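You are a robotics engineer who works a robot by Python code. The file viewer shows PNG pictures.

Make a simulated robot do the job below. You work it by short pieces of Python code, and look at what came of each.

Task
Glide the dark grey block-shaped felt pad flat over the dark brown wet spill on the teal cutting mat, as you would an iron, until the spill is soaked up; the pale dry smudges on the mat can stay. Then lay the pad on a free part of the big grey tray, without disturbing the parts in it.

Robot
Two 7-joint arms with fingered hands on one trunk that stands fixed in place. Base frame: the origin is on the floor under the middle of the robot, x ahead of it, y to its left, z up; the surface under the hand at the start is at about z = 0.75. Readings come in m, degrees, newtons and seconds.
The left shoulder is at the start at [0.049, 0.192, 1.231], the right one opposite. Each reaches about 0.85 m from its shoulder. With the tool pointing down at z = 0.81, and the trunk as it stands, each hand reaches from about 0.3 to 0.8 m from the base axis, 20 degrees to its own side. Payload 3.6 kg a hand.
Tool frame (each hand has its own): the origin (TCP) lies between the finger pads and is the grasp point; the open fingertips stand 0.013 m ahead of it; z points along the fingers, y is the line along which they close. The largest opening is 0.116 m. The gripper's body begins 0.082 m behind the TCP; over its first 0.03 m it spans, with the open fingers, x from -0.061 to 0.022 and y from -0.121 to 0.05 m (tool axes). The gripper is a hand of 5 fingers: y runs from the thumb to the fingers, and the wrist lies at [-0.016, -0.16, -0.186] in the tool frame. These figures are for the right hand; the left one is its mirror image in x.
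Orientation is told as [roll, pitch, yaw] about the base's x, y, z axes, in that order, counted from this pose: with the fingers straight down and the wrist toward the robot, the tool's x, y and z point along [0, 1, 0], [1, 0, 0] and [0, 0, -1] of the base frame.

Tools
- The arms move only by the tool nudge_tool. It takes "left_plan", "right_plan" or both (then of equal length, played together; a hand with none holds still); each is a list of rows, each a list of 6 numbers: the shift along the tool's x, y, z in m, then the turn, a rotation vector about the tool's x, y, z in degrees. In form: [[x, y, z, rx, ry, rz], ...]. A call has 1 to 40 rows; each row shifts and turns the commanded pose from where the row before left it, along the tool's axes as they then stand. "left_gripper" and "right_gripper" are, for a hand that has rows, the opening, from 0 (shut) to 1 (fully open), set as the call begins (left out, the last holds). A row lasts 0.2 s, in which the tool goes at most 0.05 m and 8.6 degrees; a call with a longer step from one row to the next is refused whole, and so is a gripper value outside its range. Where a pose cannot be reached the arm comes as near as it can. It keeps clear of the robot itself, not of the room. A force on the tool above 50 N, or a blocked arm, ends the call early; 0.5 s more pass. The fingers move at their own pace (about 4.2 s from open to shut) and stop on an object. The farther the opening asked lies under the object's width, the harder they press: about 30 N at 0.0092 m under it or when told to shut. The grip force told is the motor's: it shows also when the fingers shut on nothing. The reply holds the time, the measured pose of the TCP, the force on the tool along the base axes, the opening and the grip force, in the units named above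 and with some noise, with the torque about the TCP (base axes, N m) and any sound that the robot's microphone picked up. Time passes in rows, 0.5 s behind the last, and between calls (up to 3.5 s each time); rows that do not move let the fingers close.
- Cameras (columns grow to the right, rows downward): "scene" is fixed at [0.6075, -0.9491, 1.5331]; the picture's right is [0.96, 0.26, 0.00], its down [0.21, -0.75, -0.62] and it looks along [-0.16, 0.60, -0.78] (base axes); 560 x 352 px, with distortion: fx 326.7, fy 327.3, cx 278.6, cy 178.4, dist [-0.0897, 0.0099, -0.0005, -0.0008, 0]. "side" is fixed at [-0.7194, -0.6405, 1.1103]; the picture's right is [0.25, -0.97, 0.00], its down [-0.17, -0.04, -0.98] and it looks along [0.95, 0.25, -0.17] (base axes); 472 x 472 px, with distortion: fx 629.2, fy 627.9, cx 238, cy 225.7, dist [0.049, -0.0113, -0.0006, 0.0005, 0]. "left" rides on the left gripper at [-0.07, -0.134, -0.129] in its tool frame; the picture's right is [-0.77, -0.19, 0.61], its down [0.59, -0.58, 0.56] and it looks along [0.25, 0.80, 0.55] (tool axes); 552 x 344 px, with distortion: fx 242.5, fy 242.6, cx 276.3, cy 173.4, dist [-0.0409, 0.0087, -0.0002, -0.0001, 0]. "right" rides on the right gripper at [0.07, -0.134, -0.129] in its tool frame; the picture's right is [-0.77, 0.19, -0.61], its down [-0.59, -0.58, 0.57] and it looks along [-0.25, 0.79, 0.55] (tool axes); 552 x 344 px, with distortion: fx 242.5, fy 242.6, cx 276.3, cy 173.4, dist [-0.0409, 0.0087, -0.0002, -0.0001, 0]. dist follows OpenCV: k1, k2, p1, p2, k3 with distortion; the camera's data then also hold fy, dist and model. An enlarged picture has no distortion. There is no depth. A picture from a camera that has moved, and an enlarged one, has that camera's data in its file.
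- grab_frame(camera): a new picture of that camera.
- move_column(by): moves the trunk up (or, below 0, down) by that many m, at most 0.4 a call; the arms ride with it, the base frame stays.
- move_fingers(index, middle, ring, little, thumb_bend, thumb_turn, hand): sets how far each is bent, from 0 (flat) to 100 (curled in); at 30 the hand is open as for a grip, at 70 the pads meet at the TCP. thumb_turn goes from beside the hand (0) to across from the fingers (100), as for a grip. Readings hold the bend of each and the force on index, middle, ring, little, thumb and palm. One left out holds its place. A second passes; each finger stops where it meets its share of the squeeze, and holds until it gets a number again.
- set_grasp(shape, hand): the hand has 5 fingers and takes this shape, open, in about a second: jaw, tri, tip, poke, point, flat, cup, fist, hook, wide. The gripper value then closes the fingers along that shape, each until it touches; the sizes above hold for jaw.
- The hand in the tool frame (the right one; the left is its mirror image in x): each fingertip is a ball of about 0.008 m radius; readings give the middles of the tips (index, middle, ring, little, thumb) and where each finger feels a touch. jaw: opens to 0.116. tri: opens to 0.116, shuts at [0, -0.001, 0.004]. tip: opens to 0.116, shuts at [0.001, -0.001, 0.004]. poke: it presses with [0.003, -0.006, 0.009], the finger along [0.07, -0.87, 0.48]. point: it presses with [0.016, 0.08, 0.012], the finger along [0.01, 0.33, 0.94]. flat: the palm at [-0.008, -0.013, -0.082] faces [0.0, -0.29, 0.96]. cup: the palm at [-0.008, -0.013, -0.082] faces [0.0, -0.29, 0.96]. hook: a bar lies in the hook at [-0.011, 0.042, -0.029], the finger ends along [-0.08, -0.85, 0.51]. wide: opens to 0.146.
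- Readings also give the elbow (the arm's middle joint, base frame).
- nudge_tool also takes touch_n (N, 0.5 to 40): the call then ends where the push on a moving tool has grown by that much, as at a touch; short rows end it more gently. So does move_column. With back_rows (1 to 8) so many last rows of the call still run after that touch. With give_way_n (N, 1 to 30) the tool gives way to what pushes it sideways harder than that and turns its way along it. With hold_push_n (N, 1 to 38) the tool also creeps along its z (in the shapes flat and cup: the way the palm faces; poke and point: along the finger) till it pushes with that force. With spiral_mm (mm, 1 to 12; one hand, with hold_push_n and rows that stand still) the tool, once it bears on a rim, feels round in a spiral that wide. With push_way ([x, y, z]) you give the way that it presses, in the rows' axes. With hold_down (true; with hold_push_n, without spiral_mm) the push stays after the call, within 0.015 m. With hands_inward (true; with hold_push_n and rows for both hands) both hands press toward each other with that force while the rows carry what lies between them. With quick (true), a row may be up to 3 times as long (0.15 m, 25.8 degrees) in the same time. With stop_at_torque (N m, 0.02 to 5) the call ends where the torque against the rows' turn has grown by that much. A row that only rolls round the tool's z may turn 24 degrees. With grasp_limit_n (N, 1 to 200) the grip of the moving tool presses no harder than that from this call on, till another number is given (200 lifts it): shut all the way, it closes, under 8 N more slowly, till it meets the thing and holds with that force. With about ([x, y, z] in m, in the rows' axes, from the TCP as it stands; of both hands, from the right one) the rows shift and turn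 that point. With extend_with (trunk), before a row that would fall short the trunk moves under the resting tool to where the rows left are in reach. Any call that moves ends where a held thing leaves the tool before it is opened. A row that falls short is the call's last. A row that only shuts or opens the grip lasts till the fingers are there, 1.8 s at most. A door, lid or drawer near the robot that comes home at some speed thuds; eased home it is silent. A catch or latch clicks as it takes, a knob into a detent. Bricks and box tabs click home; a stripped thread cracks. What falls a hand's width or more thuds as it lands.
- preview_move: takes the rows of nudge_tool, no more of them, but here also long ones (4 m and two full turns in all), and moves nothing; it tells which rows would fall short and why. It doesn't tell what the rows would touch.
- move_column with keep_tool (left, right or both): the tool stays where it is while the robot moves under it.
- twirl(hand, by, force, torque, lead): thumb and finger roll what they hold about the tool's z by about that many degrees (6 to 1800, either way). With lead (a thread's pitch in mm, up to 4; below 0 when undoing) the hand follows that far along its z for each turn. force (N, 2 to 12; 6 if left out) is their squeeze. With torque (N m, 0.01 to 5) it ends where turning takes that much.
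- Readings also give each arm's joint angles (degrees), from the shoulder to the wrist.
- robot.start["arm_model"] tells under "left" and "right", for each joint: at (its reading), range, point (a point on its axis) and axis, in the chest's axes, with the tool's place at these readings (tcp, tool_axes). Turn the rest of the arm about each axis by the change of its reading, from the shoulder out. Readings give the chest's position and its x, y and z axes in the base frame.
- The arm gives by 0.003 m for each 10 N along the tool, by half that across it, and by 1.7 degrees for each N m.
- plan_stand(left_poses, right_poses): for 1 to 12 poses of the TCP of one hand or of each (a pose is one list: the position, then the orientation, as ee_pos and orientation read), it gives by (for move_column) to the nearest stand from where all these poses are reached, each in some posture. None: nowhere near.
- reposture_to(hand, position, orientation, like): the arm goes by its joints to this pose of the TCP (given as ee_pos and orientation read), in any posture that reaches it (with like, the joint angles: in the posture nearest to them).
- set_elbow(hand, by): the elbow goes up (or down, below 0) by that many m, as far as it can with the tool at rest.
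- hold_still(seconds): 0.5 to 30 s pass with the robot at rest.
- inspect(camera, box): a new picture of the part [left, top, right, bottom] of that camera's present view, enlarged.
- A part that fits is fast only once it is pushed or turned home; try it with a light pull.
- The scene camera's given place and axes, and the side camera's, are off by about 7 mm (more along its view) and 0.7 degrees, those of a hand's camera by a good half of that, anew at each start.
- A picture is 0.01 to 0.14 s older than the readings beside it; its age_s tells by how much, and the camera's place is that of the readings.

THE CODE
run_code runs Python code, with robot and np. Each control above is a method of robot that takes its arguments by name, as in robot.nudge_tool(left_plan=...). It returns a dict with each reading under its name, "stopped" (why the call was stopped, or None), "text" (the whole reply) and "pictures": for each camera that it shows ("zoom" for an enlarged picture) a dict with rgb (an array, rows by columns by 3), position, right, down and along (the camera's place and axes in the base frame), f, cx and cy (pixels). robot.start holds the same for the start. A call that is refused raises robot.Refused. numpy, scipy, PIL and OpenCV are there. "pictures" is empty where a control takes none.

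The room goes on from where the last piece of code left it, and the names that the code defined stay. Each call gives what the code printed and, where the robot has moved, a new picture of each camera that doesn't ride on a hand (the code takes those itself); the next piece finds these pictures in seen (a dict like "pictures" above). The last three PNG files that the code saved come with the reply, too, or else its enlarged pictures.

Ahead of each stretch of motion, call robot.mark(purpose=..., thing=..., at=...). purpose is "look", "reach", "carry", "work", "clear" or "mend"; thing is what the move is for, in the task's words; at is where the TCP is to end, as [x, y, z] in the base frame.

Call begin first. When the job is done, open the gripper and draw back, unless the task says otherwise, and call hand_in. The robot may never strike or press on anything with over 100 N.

Request:
begin()

```text
The code runs in /workdir/runs/start0.
t: 0.0
left_ee_pos: [0.4283, -0.0612, 1.0077]
left_orientation: [0.0, 0.0, 0.0]
left_ft_force: [-0.5, 0.7, 0.0]
left_torque: [0.0, 0.01, -0.02]
left_opening: 0.1158
left_grasp_force: 0.0
left_shape: jaw
left_bend: [30.0, 30.0, 30.0, 30.0, 30.0, 98.0]
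left_finger forces: [0.0, 0.0, 0.0, 0.0, 0.1, 0.0]
left_fingertips: [[-0.0087, 0.0658, 0.0048], [0.0098, 0.0662, 0.0045], [0.028, 0.0662, 0.0], [0.0445, 0.0665, -0.02], [0.0008, -0.0669, 0.0036]]
left_joint angles: [29.1, -10.5, -39.0, 126.4, -29.4, -113.8, 29.5]
left_elbow: [0.1814, 0.1061, 0.9604]
right_ee_pos: [0.3611, -0.4283, 1.0176]
right_orientation: [0.0, 0.0, 0.2]
right_ft_force: [-0.2, 0.0, 0.1]
right_torque: [-0.02, 0.05, 0.01]
right_opening: 0.116
right_grasp_force: 0.0
right_shape: jaw
right_bend: [30.0, 30.0, 30.0, 30.0, 30.0, 98.0]
right_finger forces: [0.0, 0.1, 0.0, 0.0, 0.0, 0.1]
right_fingertips: [[0.0085, 0.0651, 0.0047], [-0.01, 0.0667, 0.0048], [-0.028, 0.0659, -0.0002], [-0.0438, 0.0653, -0.0199], [0.0006, -0.0675, 0.0043]]
right_joint angles: [-46.9, 70.8, 45.2, 129.4, 69.2, -45.6, 18.3]
right_elbow: [-0.0838, -0.481, 1.1961]
trunk travel left (down, up): [-0.423, 0.34]
chest position: [0.0208, -0.0004, 1.23]
chest axes: [[0.9979, -0.0002, -0.0654], [0.0002, 1.0, 0.0004], [0.0654, -0.0004, 0.9979]]
at 0 s; pictures: scene, side
```

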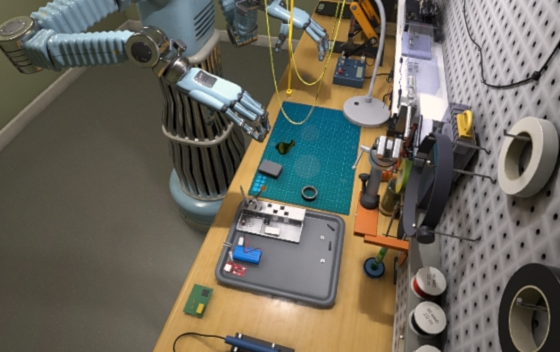

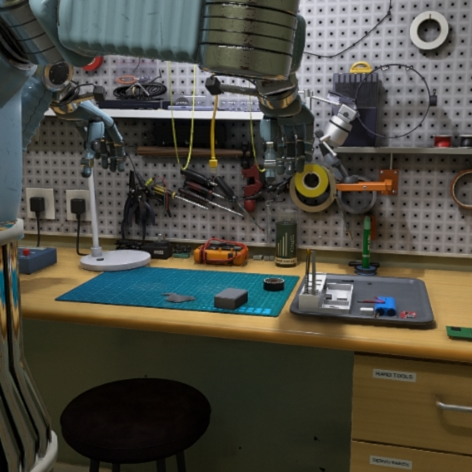

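```python
from PIL import Image
import cv2
def save(p,name):
    Image.fromarray(np.asarray(p['rgb']).astype(np.uint8)).save(name)
z1=robot.inspect(camera='scene',box=[240,90,380,220]); print(z1['text'])
save(z1['pictures']['zoom'],'z1.png')
z2=robot.inspect(camera='scene',box=[205,185,360,315])
save(z2['pictures']['zoom'],'z2.png')
z3=robot.inspect(camera='side',box=[140,240,300,340])
save(z3['pictures']['zoom'],'z3.png')
for z in (z1,z2,z3):
    p=z['pictures']['zoom']; print({k:(v if k!='rgb' else v.shape) for k,v in p.items()})
print(robot.start.keys())
```

```text
2.66 times; it has an f, cx and cy of its own
{'position': array([ 0.6075, -0.9491,  1.5331]), 'right': array([0.9644, 0.2645, 0.    ]), 'down': array([ 0.2068, -0.754 , -0.6234]), 'along': array([-0.1649,  0.6012, -0.7819]), 'f': 868.8, 'cx': 194.5, 'cy': 238.1, 'age_s': 0.091, 'rgb': (350, 560, 3)}
{'position': array([ 0.6075, -0.9491,  1.5331]), 'right': array([0.9644, 0.2645, 0.    ]), 'down': array([ 0.2068, -0.754 , -0.6234]), 'along': array([-0.1649,  0.6012, -0.7819]), 'f': 860.0, 'cx': 269.0, 'cy': -17.4, 'age_s': 0.091, 'rgb': (350, 560, 3)}
{'position': array([-0.7194, -0.6405,  1.1103]), 'right': array([ 0.2543, -0.9671,  0.    ]), 'down': array([-0.169 , -0.0445, -0.9846]), 'along': array([ 0.9522,  0.2504, -0.1748]), 'f': 1857.6, 'cx': 288.9, 'cy': 45.9, 'age_s': 0.088, 'rgb': (472, 472, 3)}
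dict_keys(['stopped', 'text', 't', 'left_ee_pos', 'left_orientation', 'left_ft_force', 'left_torque', 'left_opening', 'left_grasp_force', 'left_shape', 'left_bend', 'left_finger forces', 'left_fingertips', 'left_joint angles', 'left_elbow', 'right_ee_pos', 'right_orientation', 'right_ft_force', 'right_torque', 'right_opening', 'right_grasp_force', 'right_shape', 'right_bend', 'right_finger forces', 'right_fingertips', 'right_joint angles', 'right_elbow', 'trunk travel left (down, up)', 'chest position', 'chest axes', 'pictures', 'arm_model'])
at 0 s; pictures: z1.png, z2.png, z3.png
```

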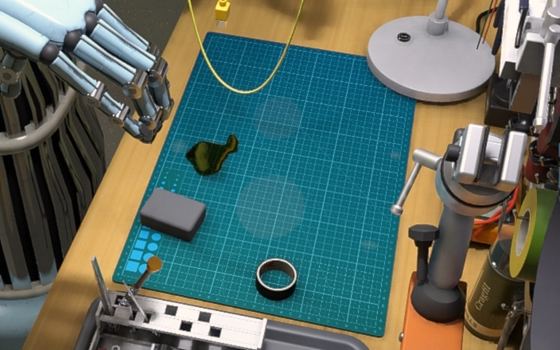

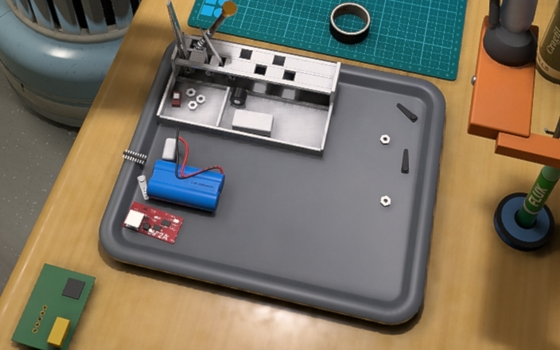

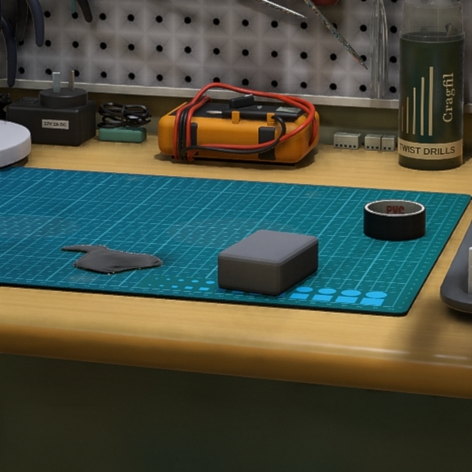

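```python
a=robot.inspect(camera='scene',box=[250,132,310,188])['pictures']['zoom']
b=robot.inspect(camera='side',box=[195,275,255,320])['pictures']['zoom']
r0=robot.grab_frame(camera='right')['pictures']['right']
l0=robot.grab_frame(camera='left')['pictures']['left']
def up(p,name,s=2):
    im=Image.fromarray(np.asarray(p['rgb']).astype(np.uint8)); im=im.resize((im.width*s,im.height*s),Image.BICUBIC); im.save(name)
up(a,'a.png');up(b,'b.png')
im=np.vstack([r0['rgb'],l0['rgb']]); up({'rgb':im},'c.png')
for p in (a,b,r0,l0):
    print({k:(v if k!='rgb' else v.shape) for k,v in p.items()})
```

```text
{'position': array([ 0.6075, -0.9491,  1.5331]), 'right': array([0.9644, 0.2645, 0.    ]), 'down': array([ 0.2068, -0.754 , -0.6234]), 'along': array([-0.1649,  0.6012, -0.7819]), 'f': 2041.1, 'cx': 270.9, 'cy': 289.9, 'age_s': 0.091, 'rgb': (350, 560, 3)}
{'position': array([-0.7194, -0.6405,  1.1103]), 'right': array([ 0.2543, -0.9671,  0.    ]), 'down': array([-0.169 , -0.0445, -0.9846]), 'along': array([ 0.9522,  0.2504, -0.1748]), 'f': 4950.3, 'cx': 337.9, 'cy': -329.6, 'age_s': 0.088, 'rgb': (472, 472, 3)}
{'position': array([ 0.2269, -0.3589,  1.1459]), 'right': array([ 0.1872, -0.7676,  0.613 ]), 'down': array([-0.5754, -0.5915, -0.5649]), 'along': array([ 0.7961, -0.247 , -0.5525]), 'f': 242.5, 'cx': 276.3, 'cy': 173.4, 'fy': 242.6, 'dist': array([-0.0409,  0.0087, -0.0002, -0.0001,  0.    ]), 'model': 'radial', 'age_s': 0.08, 'rgb': (344, 552, 3)}
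{'position': array([ 0.2937, -0.1298,  1.1361]), 'right': array([-0.1867, -0.7691, -0.6113]), 'down': array([-0.5772,  0.5893, -0.5652]), 'along': array([ 0.795 ,  0.2473, -0.5539]), 'f': 242.5, 'cx': 276.3, 'cy': 173.4, 'fy': 242.6, 'dist': array([-0.0409,  0.0087, -0.0002, -0.0001,  0.    ]), 'model': 'radial', 'age_s': 0.1, 'rgb': (344, 552, 3)}
at 0 s; pictures: a.png, b.png, c.png
```

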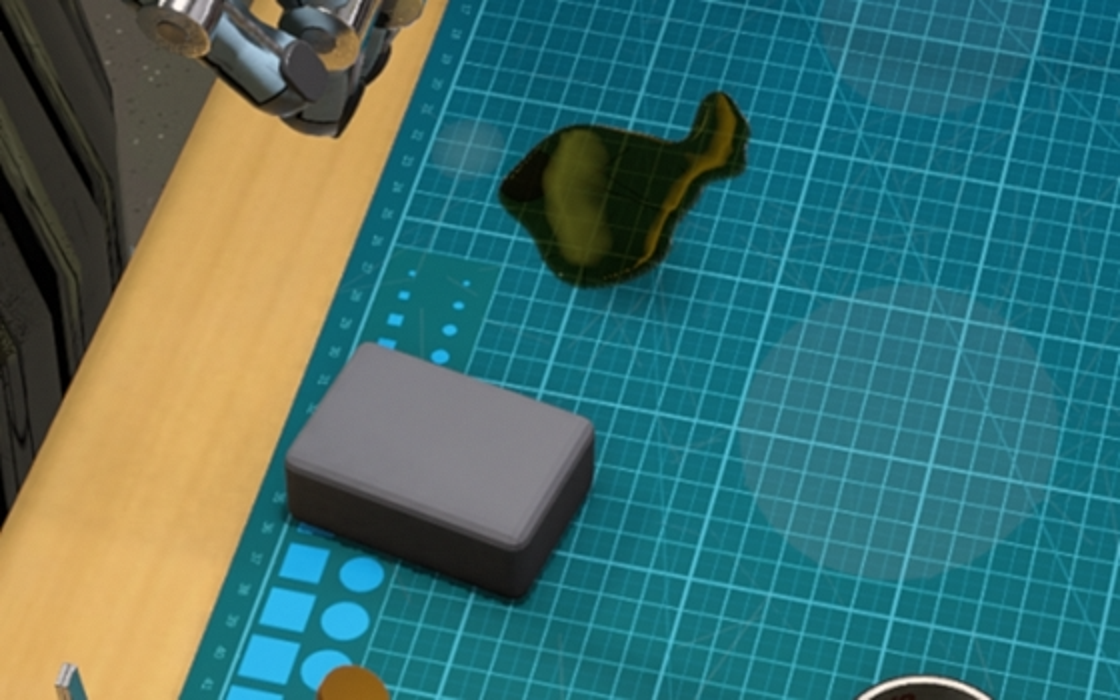

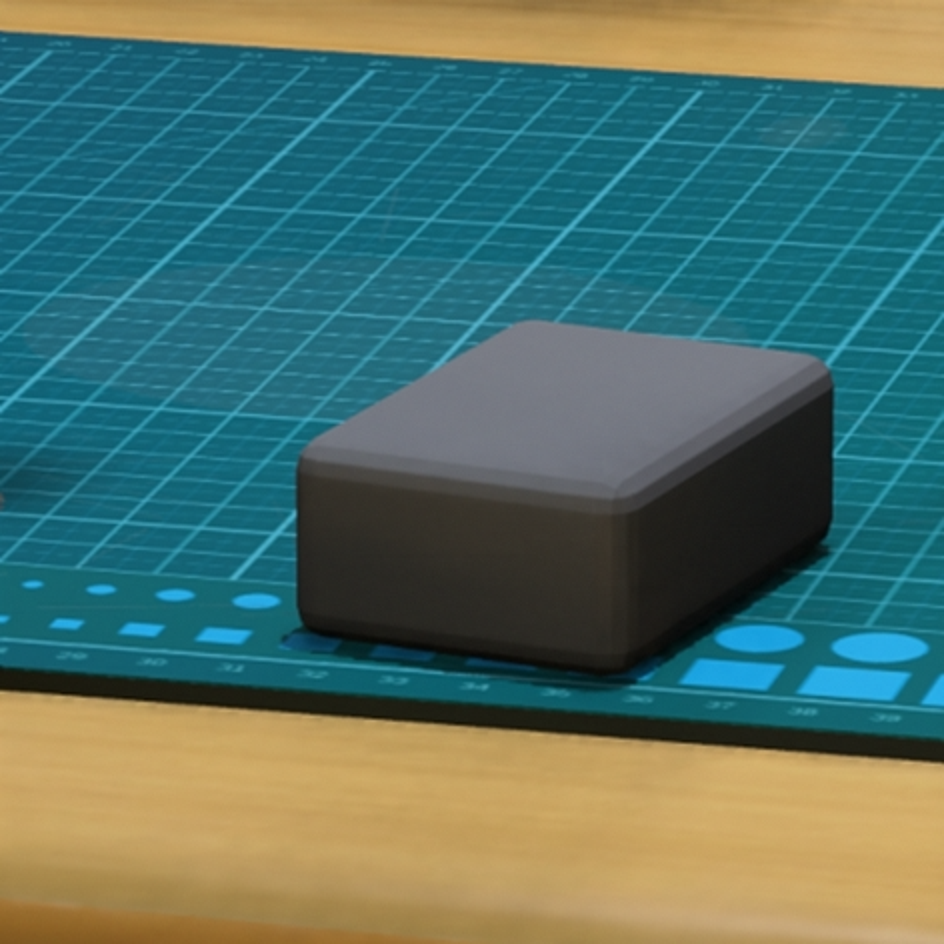

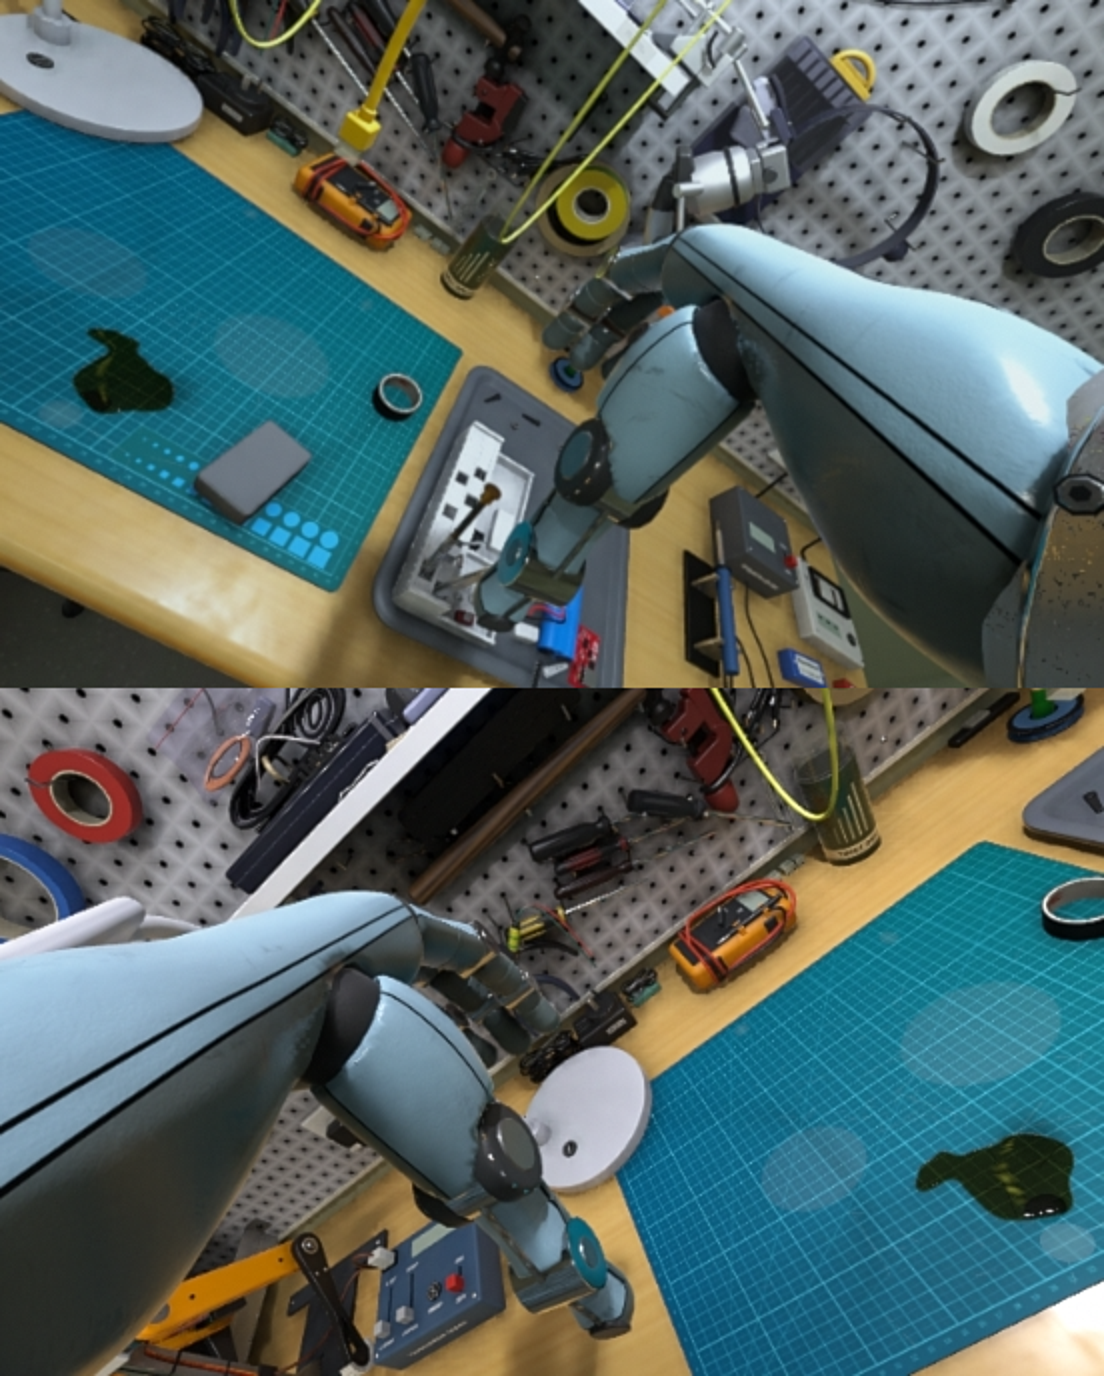

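```python
def ray(p,u,v):
    f=p['f']; fy=p.get('fy',f)
    if 'dist' in p:
        K=np.array([[f,0,p['cx']],[0,fy,p['cy']],[0,0,1.]])
        x,y=cv2.undistortPoints(np.array([[[u,v]]],float),K,np.array(p['dist'],float))[0,0]
    else: x,y=(u-p['cx'])/f,(v-p['cy'])/fy
    d=np.array(p['right'])*x+np.array(p['down'])*y+np.array(p['along'])
    return np.array(p['position']),d/np.linalg.norm(d)
def onz(p,u,v,z):
    o,d=ray(p,u,v); return o+d*(z-o[2])/d[2]
def tri(*obs):
    A=np.zeros((3,3));bb=np.zeros(3);rs=[ray(*o) for o in obs]
    for o,d in rs:
        M=np.eye(3)-np.outer(d,d);A+=M;bb+=M@o
    X=np.linalg.solve(A,bb)
    return X.round(4),[round(float(np.linalg.norm(np.cross(X-o,d))),4) for o,d in rs]
def proj(p,X):
    X=np.atleast_2d(X)-np.array(p['position'])
    c=np.stack([X@p['right'],X@p['down'],X@p['along']],1)
    K=np.array([[p['f'],0,p['cx']],[0,p.get('fy',p['f']),p['cy']],[0,0,1.]])
    return cv2.projectPoints(c,np.zeros(3),np.zeros(3),K,np.array(p.get('dist',np.zeros(5)),float))[0][:,0]
np.set_printoptions(precision=4,suppress=True)
S0=robot.start['pictures']['scene'];D0=robot.start['pictures']['side']
Z1=z1['pictures']['zoom'];Z2=z2['pictures']['zoom'];Z3=z3['pictures']['zoom']
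print('mat near right',tri((Z1,113,281),(Z3,405,315),(r0,333/2,591/2)))
print('mat far right',tri((Z1,384,336),(Z3,471,195),(r0,462/2,352/2),(l0,985/2,(843-688)/2)))
print('mat near left',tri((Z1,208,32),(D0,55,299)))
print('pad top corners')
print('NL',tri((a,365/2,341/2),(b,298/2,452/2),(r0,195/2,476/2)))
print('NR',tri((a,284/2,460/2),(b,625/2,497/2),(r0,237/2,514/2)))
print('FR',tri((a,520/2,548/2),(b,835/2,362/2),(r0,311/2,455/2)))
print('FL',tri((a,597/2,421/2),(b,520/2,320/2),(r0,271/2,420/2)))
rz=robot.inspect(camera='right',box=[20,150,190,305])['pictures']['zoom']; up(rz,'a.png')
rz2=robot.inspect(camera='right',box=[170,170,330,344])['pictures']['zoom']; up(rz2,'b.png')
dz=robot.inspect(camera='side',box=[280,220,450,345])['pictures']['zoom']; up(dz,'c.png')
print('plug',tri((S0,289,92),(D0,213,163),(r0,180,64)))
print('loop',tri((S0,297,123),(D0,262,171),(r0,253,121),(l0,410,65)))
print('loop2',tri((S0,309,84),(D0,184,170),(r0,133,23)))
```

```text
mat near right (array([ 0.372 , -0.4281,  0.7454]), [0.0022, 0.0022, 0.0026])
mat far right (array([ 0.6669, -0.4253,  0.7511]), [0.0043, 0.0067, 0.0029, 0.0083])
mat near left (array([0.3612, 0.0213, 0.7471]), [0.0011, 0.0011])
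pad top corners
NL (array([ 0.3851, -0.3031,  0.7709]), [0.0018, 0.0017, 0.0019])
NR (array([ 0.3776, -0.3434,  0.77  ]), [0.0017, 0.0026, 0.0027])
FR (array([ 0.4409, -0.356 ,  0.7709]), [0.0018, 0.0021, 0.0025])
FL (array([ 0.4481, -0.3141,  0.7716]), [0.0021, 0.0025, 0.003])
plug (array([ 0.4522, -0.2814,  1.0206]), [0.0036, 0.0039, 0.0017])
loop (array([ 0.5231, -0.3319,  0.9813]), [0.0357, 0.0346, 0.042, 0.0863])
loop2 (array([ 0.4904, -0.2079,  1.0023]), [0.0035, 0.0041, 0.0018])
at 0 s; pictures: a.png, b.png, c.png
```

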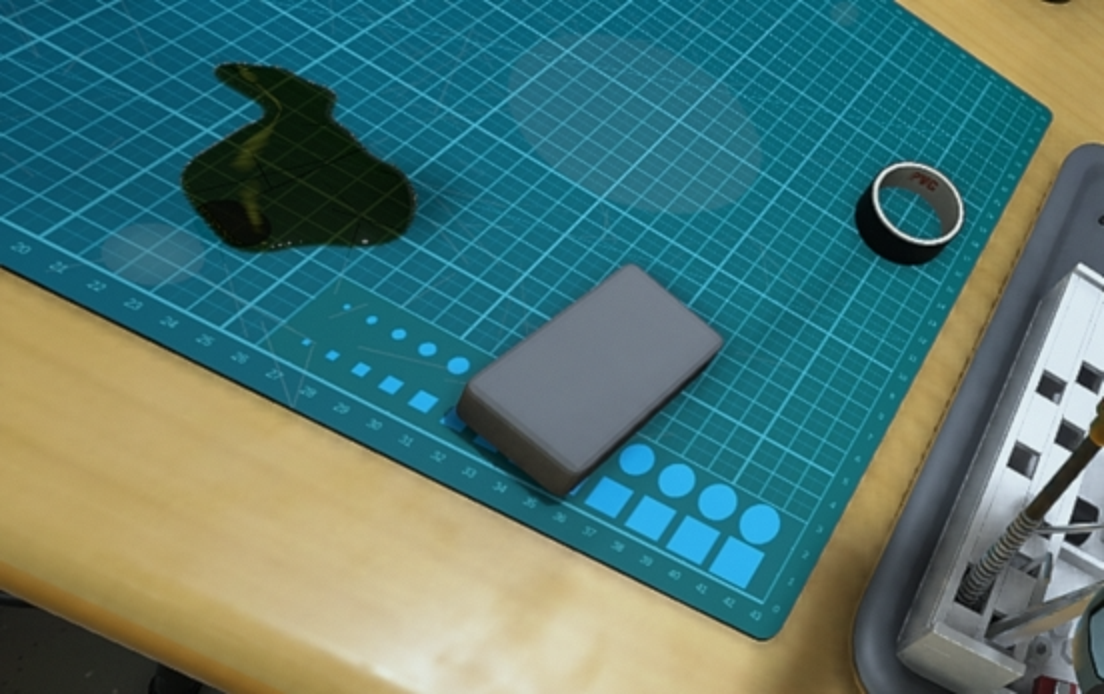

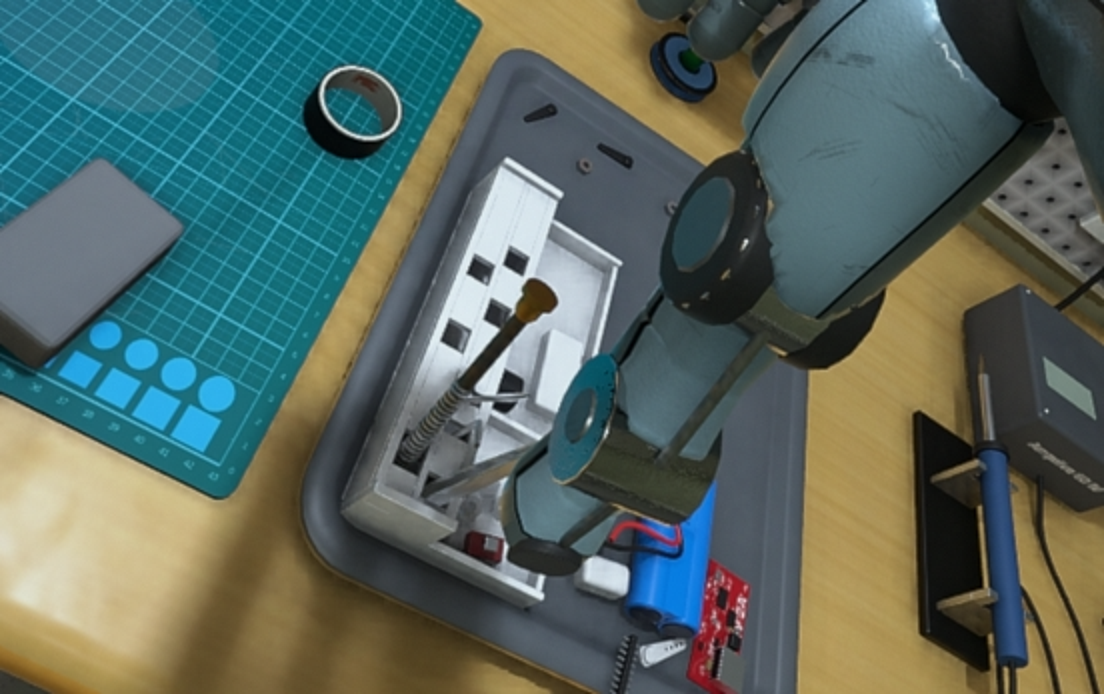

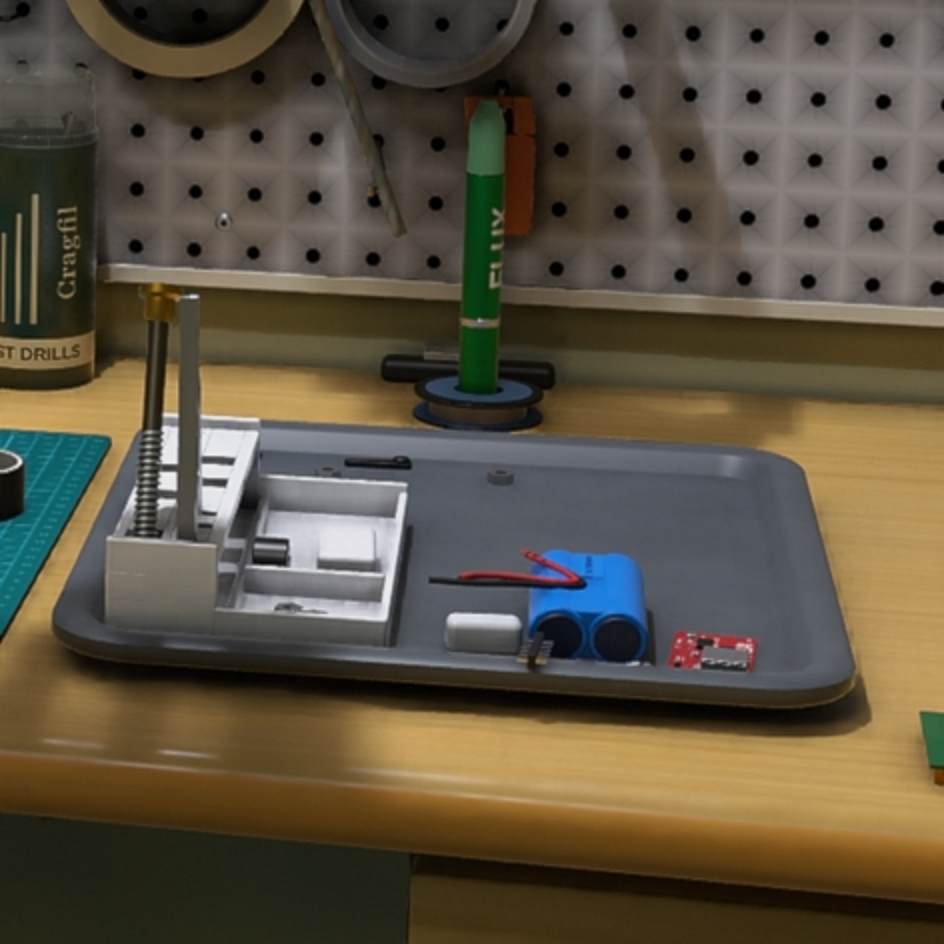

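```python
la=robot.inspect(camera='scene',box=[230,0,380,130])['pictures']['zoom']; up(la,'a.png')
lb=robot.inspect(camera='side',box=[150,55,320,190])['pictures']['zoom']; up(lb,'b.png')
# top-down map
def topdown(p,z,x0=0.3,x1=0.75,y0=-0.8,y1=0.05,res=0.00075):
    xs=np.arange(x1,x0,-res);ys=np.arange(y1,y0,-res)
    X,Y=np.meshgrid(xs,ys,indexing='ij')
    P=np.stack([X.ravel(),Y.ravel(),np.full(X.size,z)],1)
    uv=proj(p,P).reshape(X.shape+(2,)).astype(np.float32)
    im=cv2.remap(np.asarray(p['rgb']).astype(np.uint8),uv[...,0],uv[...,1],cv2.INTER_CUBIC)
    return im
def grid(im,x0,x1,y0,y1,res,st=0.05):
    im=im.copy()
    for x in np.arange(np.ceil(x0/st)*st,x1,st):
        r=int((x1-x)/res);cv2.line(im,(0,r),(im.shape[1],r),(255,255,0),1);cv2.putText(im,'%.2f'%x,(2,r-2),0,0.4,(255,255,255))
    for y in np.arange(np.ceil(y0/st)*st,y1,st):
        c=int((y1-y)/res);cv2.line(im,(c,0),(c,im.shape[0]),(255,255,0),1);cv2.putText(im,'%.2f'%y,(c+2,12),0,0.4,(255,255,255))
    return im
ext=(0.3,0.72,-0.8,-0.38,0.0005)
Image.fromarray(grid(topdown(Z2,0.75,*ext),*ext)).save('c.png')
print(robot.start['arm_model']['right'])
```

```text
{'at': [-46.87, 70.84, 45.15, 129.36, 69.21, -45.58, 18.26], 'range': [[-66.0, 170.0], [-23.0, 147.0], [-147.0, 147.0], [2.0, 144.0], [-164.0, 164.0], [-115.0, 115.0], [-172.0, 172.0]], 'point': [[0.0198, -0.1241, 0.0002], [0.0051, -0.1902, 0.0063], [-0.0354, -0.2734, -0.0077], [-0.1037, -0.4804, -0.04], [-0.0075, -0.4878, -0.0341], [0.1824, -0.4438, -0.0148], [0.2256, -0.4437, -0.0489]], 'axis': [[-0.0001, -0.9552, 0.2959], [-0.6837, 0.216, 0.697], [-0.4326, -0.8892, -0.1488], [-0.0703, -0.1313, 0.9889], [0.9693, 0.225, 0.0988], [0.1952, -0.9492, 0.2468], [0.7851, 0.0004, -0.6194]], 'slides': [False, False, False, False, False, False, False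], 'tcp': [0.3542, -0.4275, -0.1903], 'tool_axes': [[-0.0012, 1.0, -0.0009], [0.9979, 0.0013, 0.065], [0.065, -0.0008, -0.9979]]}
at 0 s; pictures: a.png, b.png, c.png
```

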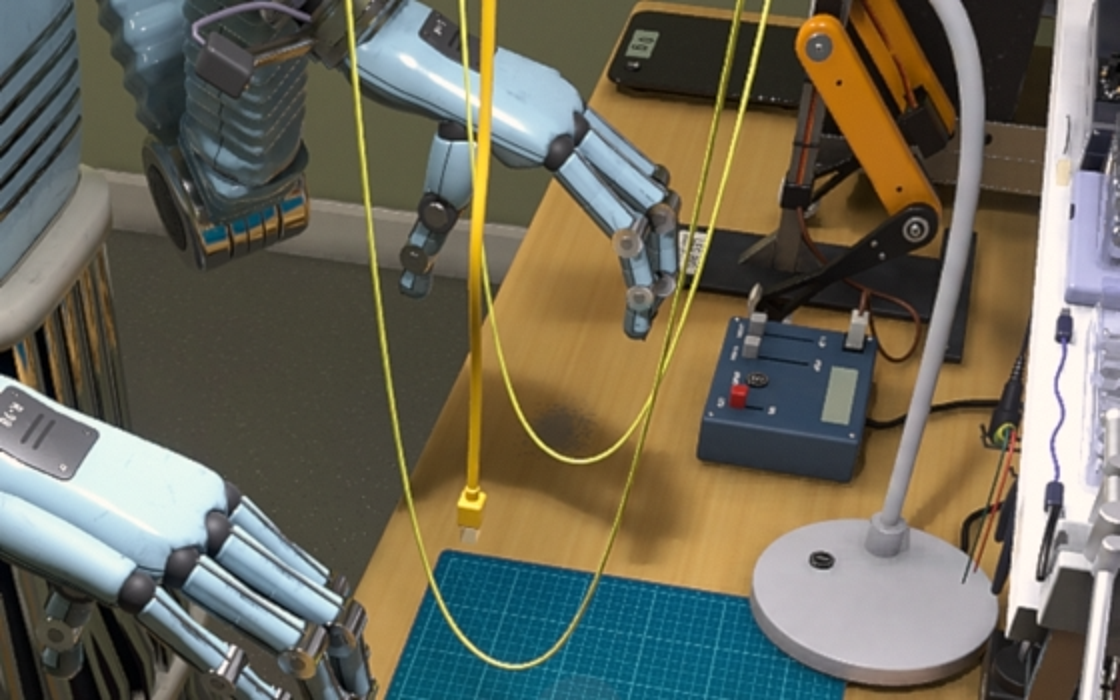

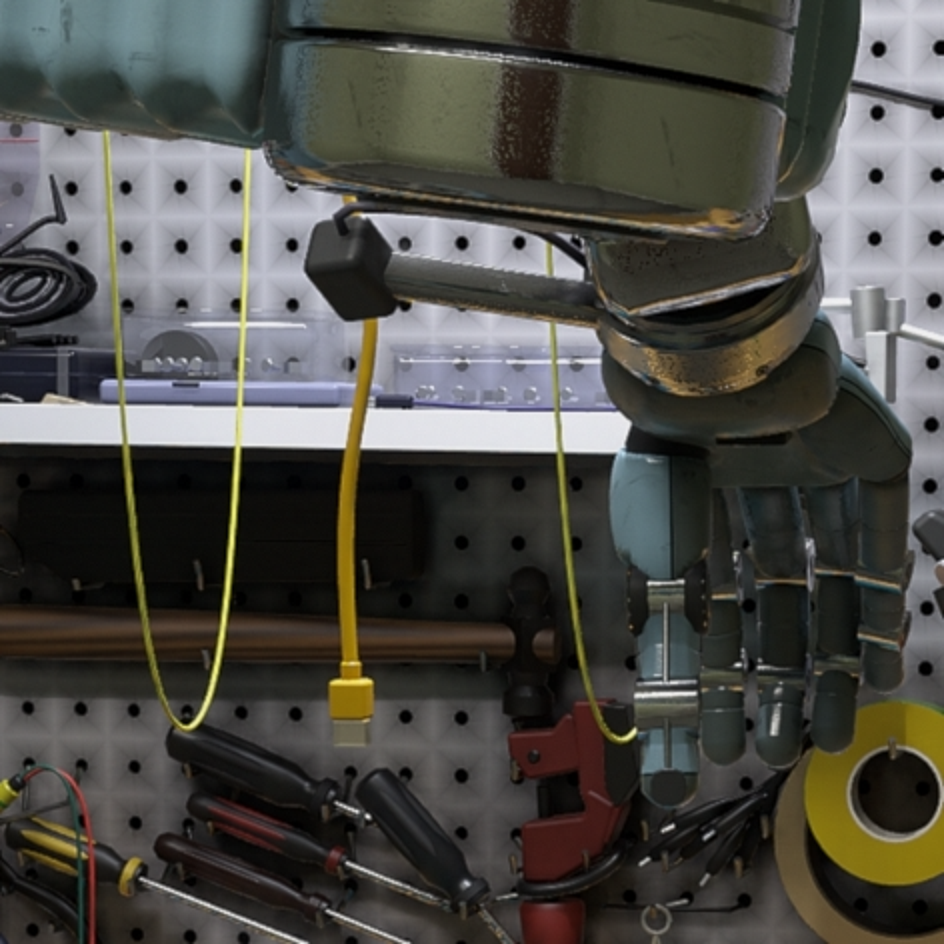

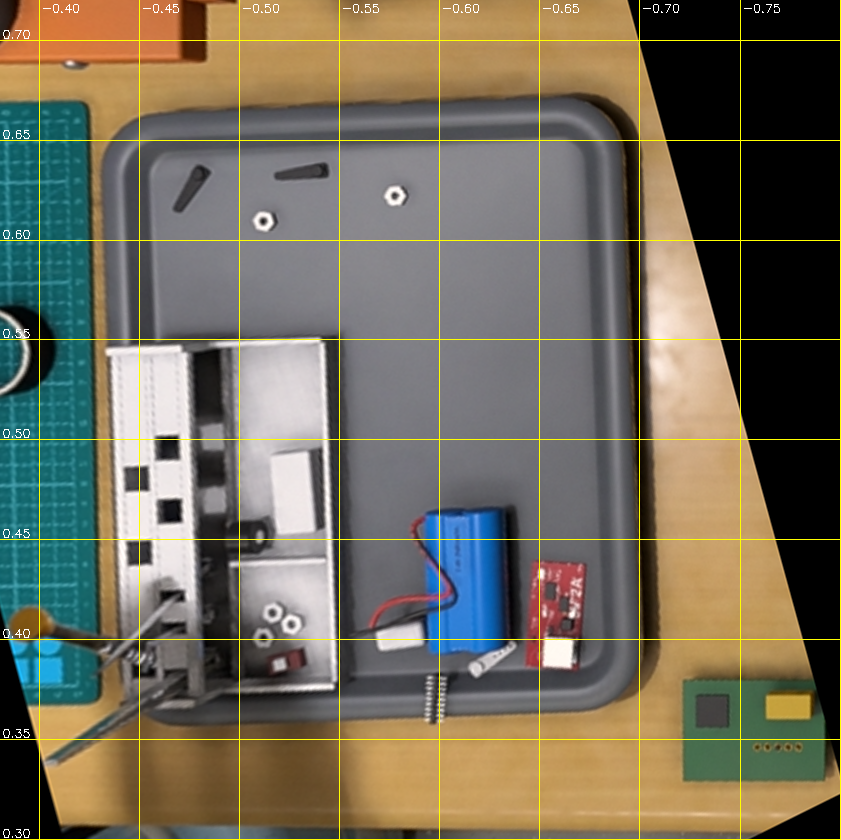

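```python
print('loop near bottom',tri((la,515/2,667/2),(lb,620/2,740/2)),tri((la,515/2,667/2),(lb,620/2,740/2),(r0,253,121)))
print('plug bottom',tri((la,470/2,542/2),(lb,352/2,745/2)))
print('loop far bottom',tri((la,575/2,462/2),(lb,188/2,728/2)))
def match_curve(pA,ptsA,pB,ptsB):
    B=np.array(ptsB,float); t=np.linspace(0,len(B)-1,200); Bi=np.stack([np.interp(t,range(len(B)),B[:,i]) for i in (0,1)],1)
    for q in ptsA:
        best=min((tri((pA,*q),(pB,*w)) for w in Bi),key=lambda r:r[1][0]); print(q,best)
match_curve(lb,[(600/2,720/2),(580/2,660/2),(565/2,540/2),(555/2,400/2),(549/2,250/2)],la,np.array([(515,667),(470,648),(430,580),(400,460),(380,330),(362,150),(350,0)])/2)
print('right leg?')
match_curve(lb,[(600/2,720/2),(580/2,660/2),(565/2,540/2),(555/2,400/2),(549/2,250/2)],la,np.array([(515,667),(560,645),(595,580),(635,470),(665,360),(705,180),(738,0)])/2)
print('tool tops',tri((dz,158/2,288/2),(rz2,540/2,295/2),(Z2,229,8)), tri((dz,190/2,296/2),(Z1,95,259)))
print('organizer far corner',tri((dz,163/2,415/2),(rz2,505/2,158/2),(Z2,340,63)))
print('organizer low corner',tri((dz,407/2,484/2),(rz2,621/2,263/2),(Z2,323,151)))
print('nut',tri((dz,500/2,474/2),(rz2,672/2,208/2),(Z2,386,201)))
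print('vise handle', tri((S0,354,167),(D0,310,108)),tri((S0,388,147),(D0,345,112)))
ext2=(0.35,0.55,-0.39,-0.13,0.0004)
ims=[grid(topdown(p,0.748,*ext2),*ext2) for p in (a,rz)]
Image.fromarray(np.hstack(ims)).save('a.png')
lz=robot.inspect(camera='left',box=[440,200,552,290])['pictures']['zoom']
Image.fromarray(grid(topdown(lz,0.748,*ext2),*ext2)).save('b.png')
rl=robot.inspect(camera='right',box=[100,0,400,187])['pictures']['zoom']; up(rl,'c.png')
```

```text
loop near bottom (array([ 0.4951, -0.3682,  1.0009]), [0.0019, 0.0019]) (array([ 0.4947, -0.37  ,  1.0012]), [0.0028, 0.0017, 0.0023])
plug bottom (array([ 0.4519, -0.2824,  1.0004]), [0.0012, 0.0012])
loop far bottom (array([ 0.4896, -0.2077,  1.0025]), [0.0022, 0.0022])
(300.0, 360.0) (array([ 0.4746, -0.3669,  1.0082]), [0.0, 0.0])
(290.0, 330.0) (array([ 0.4586, -0.3632,  1.0302]), [0.0002, 0.0002])
(282.5, 270.0) (array([ 0.445 , -0.3611,  1.0715]), [0.0001, 0.0001])
(277.5, 200.0) (array([ 0.4356, -0.3597,  1.1181]), [0.0001, 0.0001])
(274.5, 125.0) (array([ 0.4293, -0.3589,  1.1671]), [0.0004, 0.0004])
right leg?
(300.0, 360.0) (array([ 0.5043, -0.3601,  1.0056]), [0.0001, 0.0001])
(290.0, 330.0) (array([ 0.5193, -0.349 ,  1.026 ]), [0.0001, 0.0001])
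(282.5, 270.0) (array([ 0.5305, -0.3405,  1.0688]), [0.0003, 0.0003])
(277.5, 200.0) (array([ 0.5389, -0.3345,  1.1189]), [0.0002, 0.0002])
(274.5, 125.0) (array([ 0.5445, -0.3307,  1.1726]), [0.0003, 0.0003])
tool tops (array([ 0.4379, -0.4741,  0.861 ]), [0.0029, 0.0031, 0.0015]) (array([ 0.3825, -0.4903,  0.8691]), [0.0015, 0.0015])
organizer far corner (array([ 0.5504, -0.4605,  0.7886]), [0.0031, 0.0034, 0.0016])
organizer low corner (array([ 0.5545, -0.5512,  0.7672]), [0.0033, 0.0037, 0.0012])
nut (array([ 0.6242, -0.5812,  0.7553]), [0.0037, 0.0041, 0.0013])
vise handle (array([ 0.6342, -0.48  ,  1.0895]), [0.05, 0.05]) (array([ 0.6895, -0.5094,  1.1155]), [0.0018, 0.0018])
at 0 s; pictures: a.png, b.png, c.png
```

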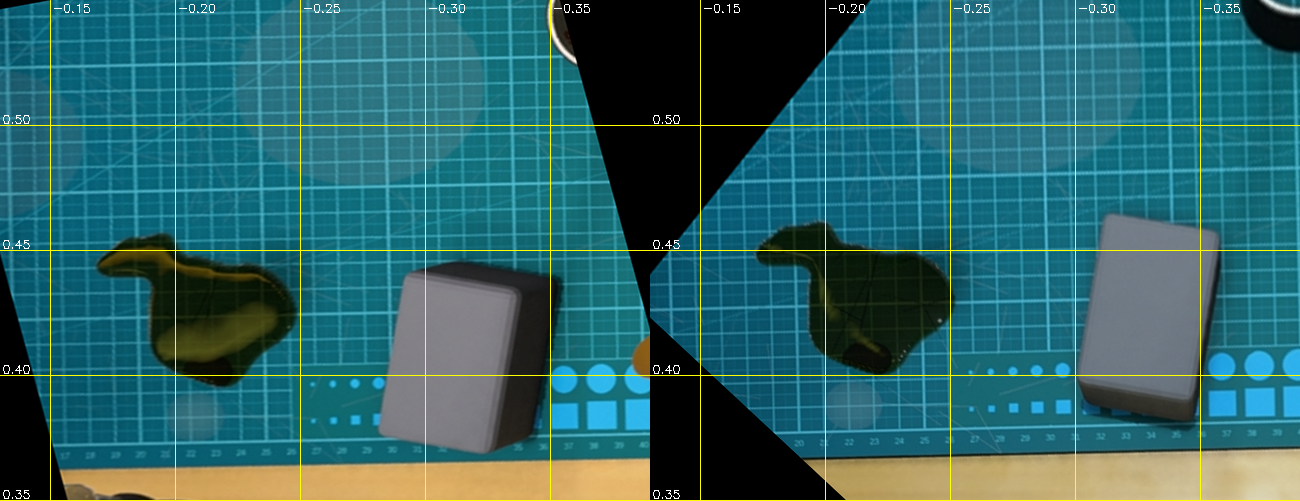

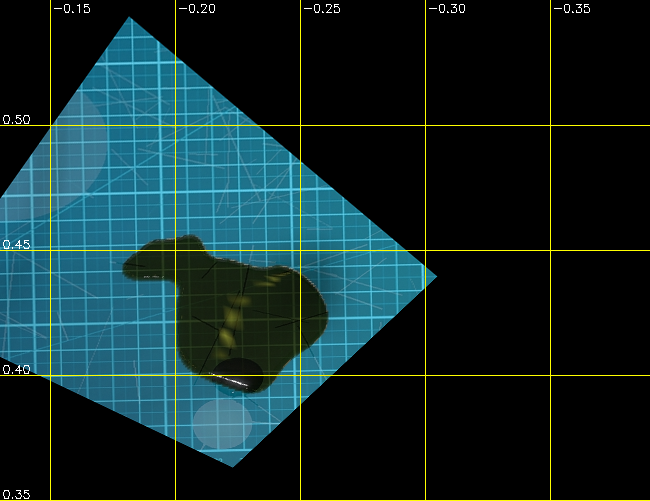

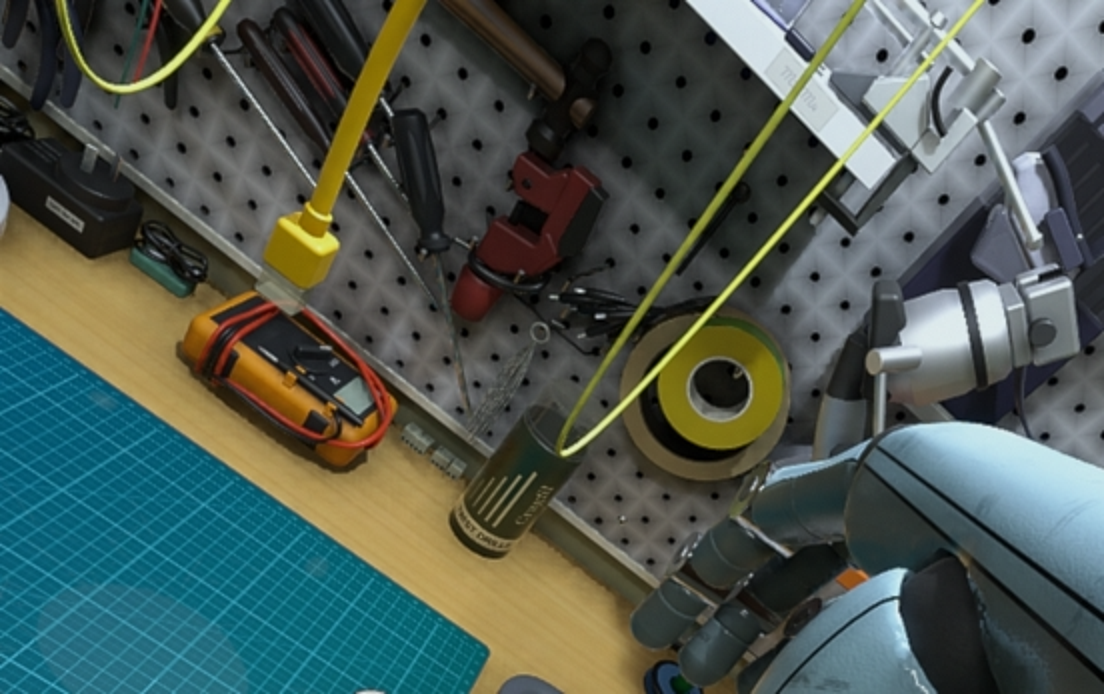

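```python
from scipy.spatial.transform import Rotation as Rot, Slerp
from scipy.interpolate import CubicSpline, PchipInterpolator
R0=np.array([[0,1,0],[1,0,0],[0,0,-1.]]).T
def Rof(o): return Rot.from_euler('xyz',o,degrees=True).as_matrix()@R0
def rows_from(P,O):
    rows=[]
    for i in range(1,len(P)):
        Ra,Rb=Rof(O[i-1]),Rof(O[i])
        rows.append([float(v) for v in np.r_[Ra.T@(np.array(P[i])-np.array(P[i-1])),Rot.from_matrix(Ra.T@Rb).as_rotvec(degrees=True)]])
    return rows
def path(W,n,ease=True):
    W=np.array(W,float); s=np.r_[0,np.cumsum(np.linalg.norm(np.diff(W[:,:3],axis=0),axis=1))]
    sp=PchipInterpolator(s,W); t=np.linspace(0,1,n+1)
    if ease: t=0.3*t+0.7*(3*t**2-2*t**3)
    Q=sp(t*s[-1]); return Q[:,:3],Q[:,3:]
def pose(r): return list(r['right_ee_pos'])+list(r['right_orientation'])
def show(r):
    print('stopped',r['stopped'],'t',r['t'])
    for k in r:
        if k.startswith('right_'): print(' ',k,r[k])
    for l in r['text'].split('\n'):
        if not l.startswith(('left_','right_','t:')): print('  |',l)
for p,pts in ((a,np.array([(365,341),(284,460),(520,548),(597,421)])/2),(rz,np.array([(466,386),(573,482),(725,341),(631,262)])/2)):
    C=np.array([onz(p,*q,0.771) for q in pts]); print(C,C.mean(0)); e=(C[2]+C[3]-C[0]-C[1])/2; w=(C[0]+C[3]-C[1]-C[2])/2
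    print(np.linalg.norm(e),np.degrees(np.arctan2(e[1],e[0])),np.linalg.norm(w),np.degrees(np.arctan2(w[1],w[0]))-90)
W=[pose(robot.start),[0.357,-0.412,0.95,0,0,-2],[0.367,-0.372,0.895,0,0,-5],[0.398,-0.337,0.845,0,0,-9],[0.413,-0.329,0.805,0,0,-10]]
P,O=path(W,13); rows=rows_from(P,O); print(np.c_[P,O])
print(robot.preview_move(right_plan=rows+[[0,0,0.04,0,0,0]])['text'])
print(robot.plan_stand(right_poses=[[0.413,-0.329,0.765,0,0,-10],[0.42,-0.15,0.765,0,0,0],[0.44,-0.15,0.765,0,0,0],[0.37,-0.42,0.92,0,0,-10],[0.55,-0.61,0.77,0,0,-20]])['text'])
```

```text
[[ 0.3838 -0.3011  0.771 ]
 [ 0.3761 -0.3437  0.771 ]
 [ 0.4391 -0.3551  0.771 ]
 [ 0.4467 -0.3113  0.771 ]] [ 0.4114 -0.3278  0.771 ]
0.06385547723927724 -9.740463432541095 0.043877726896662396 -10.024450505244388
[[ 0.3876 -0.3049  0.771 ]
 [ 0.3782 -0.3478  0.771 ]
 [ 0.4436 -0.358   0.771 ]
 [ 0.4509 -0.3152  0.771 ]] [ 0.4151 -0.3315  0.771 ]
0.06516009049945001 -9.086359109790642 0.043657823000543626 -11.095742163913869
[[  0.3611  -0.4283   1.0176   0.       0.       0.2   ]
 [  0.3598  -0.4275   1.0085   0.       0.      -0.0302]
 [  0.3584  -0.4253   0.9942   0.       0.      -0.4295]
 [  0.3574  -0.4209   0.9763   0.       0.      -1.0029]
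 [  0.357   -0.4143   0.9562   0.       0.      -1.7465]
 [  0.3578  -0.4044   0.9355   0.       0.      -2.6565]
 [  0.3615  -0.3884   0.9151   0.       0.      -3.7491]
 [  0.3669  -0.3721   0.8952   0.       0.      -4.9869]
 [  0.3765  -0.3573   0.8768   0.       0.      -6.5433]
 [  0.389   -0.3442   0.8598   0.       0.      -8.1082]
 [  0.3989  -0.3364   0.843    0.       0.      -9.0776]
 [  0.4056  -0.3321   0.8269   0.       0.      -9.5993]
 [  0.4103  -0.3298   0.8136   0.       0.      -9.8885]
 [  0.413   -0.329    0.805    0.       0.     -10.    ]]
every row is in reach
right fingertips at the last pose, as now bent (base frame): [[0.479, -0.331, 0.759], [0.476, -0.35, 0.759], [0.473, -0.368, 0.764], [0.47, -0.384, 0.784], [0.347, -0.317, 0.76]]
by: -0.1
at 0 s; pictures: scene, side
```

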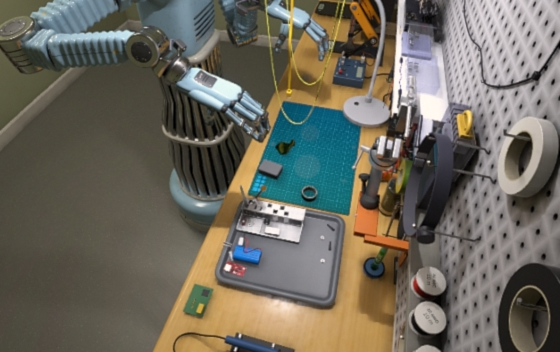

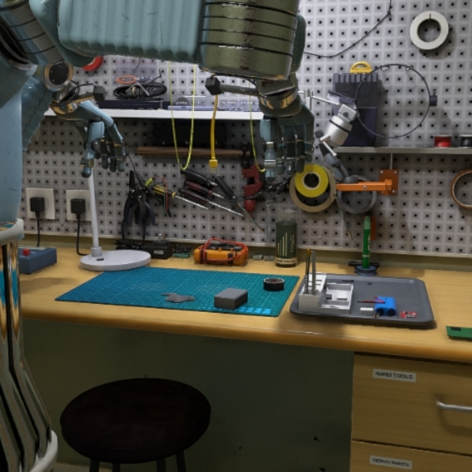

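```python
for q in [[0.413,-0.329,0.765,0,0,-10],[0.42,-0.15,0.765,0,0,0],[0.44,-0.15,0.765,0,0,0],[0.37,-0.42,0.92,0,0,-10]]+[[x,y,0.77,0,0,yw] for x,y in ((0.55,-0.61),(0.53,-0.61)) for yw in (-10,-20,-30,-40)]:
    print(q,robot.plan_stand(right_poses=[q])['text'])
for end in ([0.55,-0.61,-20],[0.54,-0.612,-30],[0.53,-0.61,-30],[0.53,-0.61,-15]):
    WW=np.array(W+[[0.413,-0.329,0.765,0,0,-10],[0.42,-0.15,0.765,0,0,0],[0.44,-0.15,0.765,0,0,0],[0.44,-0.28,0.765,0,0,0],[0.37,-0.38,0.9,0,0,-5],[0.4,-0.48,0.92,0,0,-10],[end[0],end[1],0.85,0,0,end[2]],[end[0],end[1],0.765,0,0,end[2]]])
    print(end,robot.preview_move(right_plan=rows_from(WW[:,:3],WW[:,3:]))['text'])
```

```text
[0.413, -0.329, 0.765, 0, 0, -10] by: 0.0
[0.42, -0.15, 0.765, 0, 0, 0] by: 0.0
[0.44, -0.15, 0.765, 0, 0, 0] by: 0.0
[0.37, -0.42, 0.92, 0, 0, -10] by: 0.0
[0.55, -0.61, 0.77, 0, 0, -10] by: -0.4
[0.55, -0.61, 0.77, 0, 0, -20] by: -0.3
[0.55, -0.61, 0.77, 0, 0, -30] by: -0.2
[0.55, -0.61, 0.77, 0, 0, -40] by: -0.2
[0.53, -0.61, 0.77, 0, 0, -10] by: -0.3
[0.53, -0.61, 0.77, 0, 0, -20] by: -0.2
[0.53, -0.61, 0.77, 0, 0, -30] by: -0.2
[0.53, -0.61, 0.77, 0, 0, -40] by: -0.2
[0.55, -0.61, -20] every row is in reach
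right fingertips at the last pose, as now bent (base frame): [[0.614, -0.624, 0.759], [0.608, -0.642, 0.759], [0.602, -0.659, 0.764], [0.596, -0.674, 0.784], [0.486, -0.587, 0.76]]
[0.54, -0.612, -30] every row is in reach
right fingertips at the last pose, as now bent (base frame): [[0.601, -0.638, 0.759], [0.591, -0.654, 0.759], [0.582, -0.67, 0.764], [0.574, -0.683, 0.784], [0.481, -0.579, 0.76]]
[0.53, -0.61, -30] every row is in reach
right fingertips at the last pose, as now bent (base frame): [[0.591, -0.636, 0.759], [0.581, -0.652, 0.759], [0.572, -0.668, 0.764], [0.564, -0.681, 0.784], [0.471, -0.577, 0.76]]
[0.53, -0.61, -15] every row is in reach
right fingertips at the last pose, as now bent (base frame): [[0.595, -0.619, 0.759], [0.59, -0.637, 0.759], [0.586, -0.654, 0.764], [0.581, -0.67, 0.784], [0.465, -0.593, 0.76]]
at 0 s; pictures: scene, side
```

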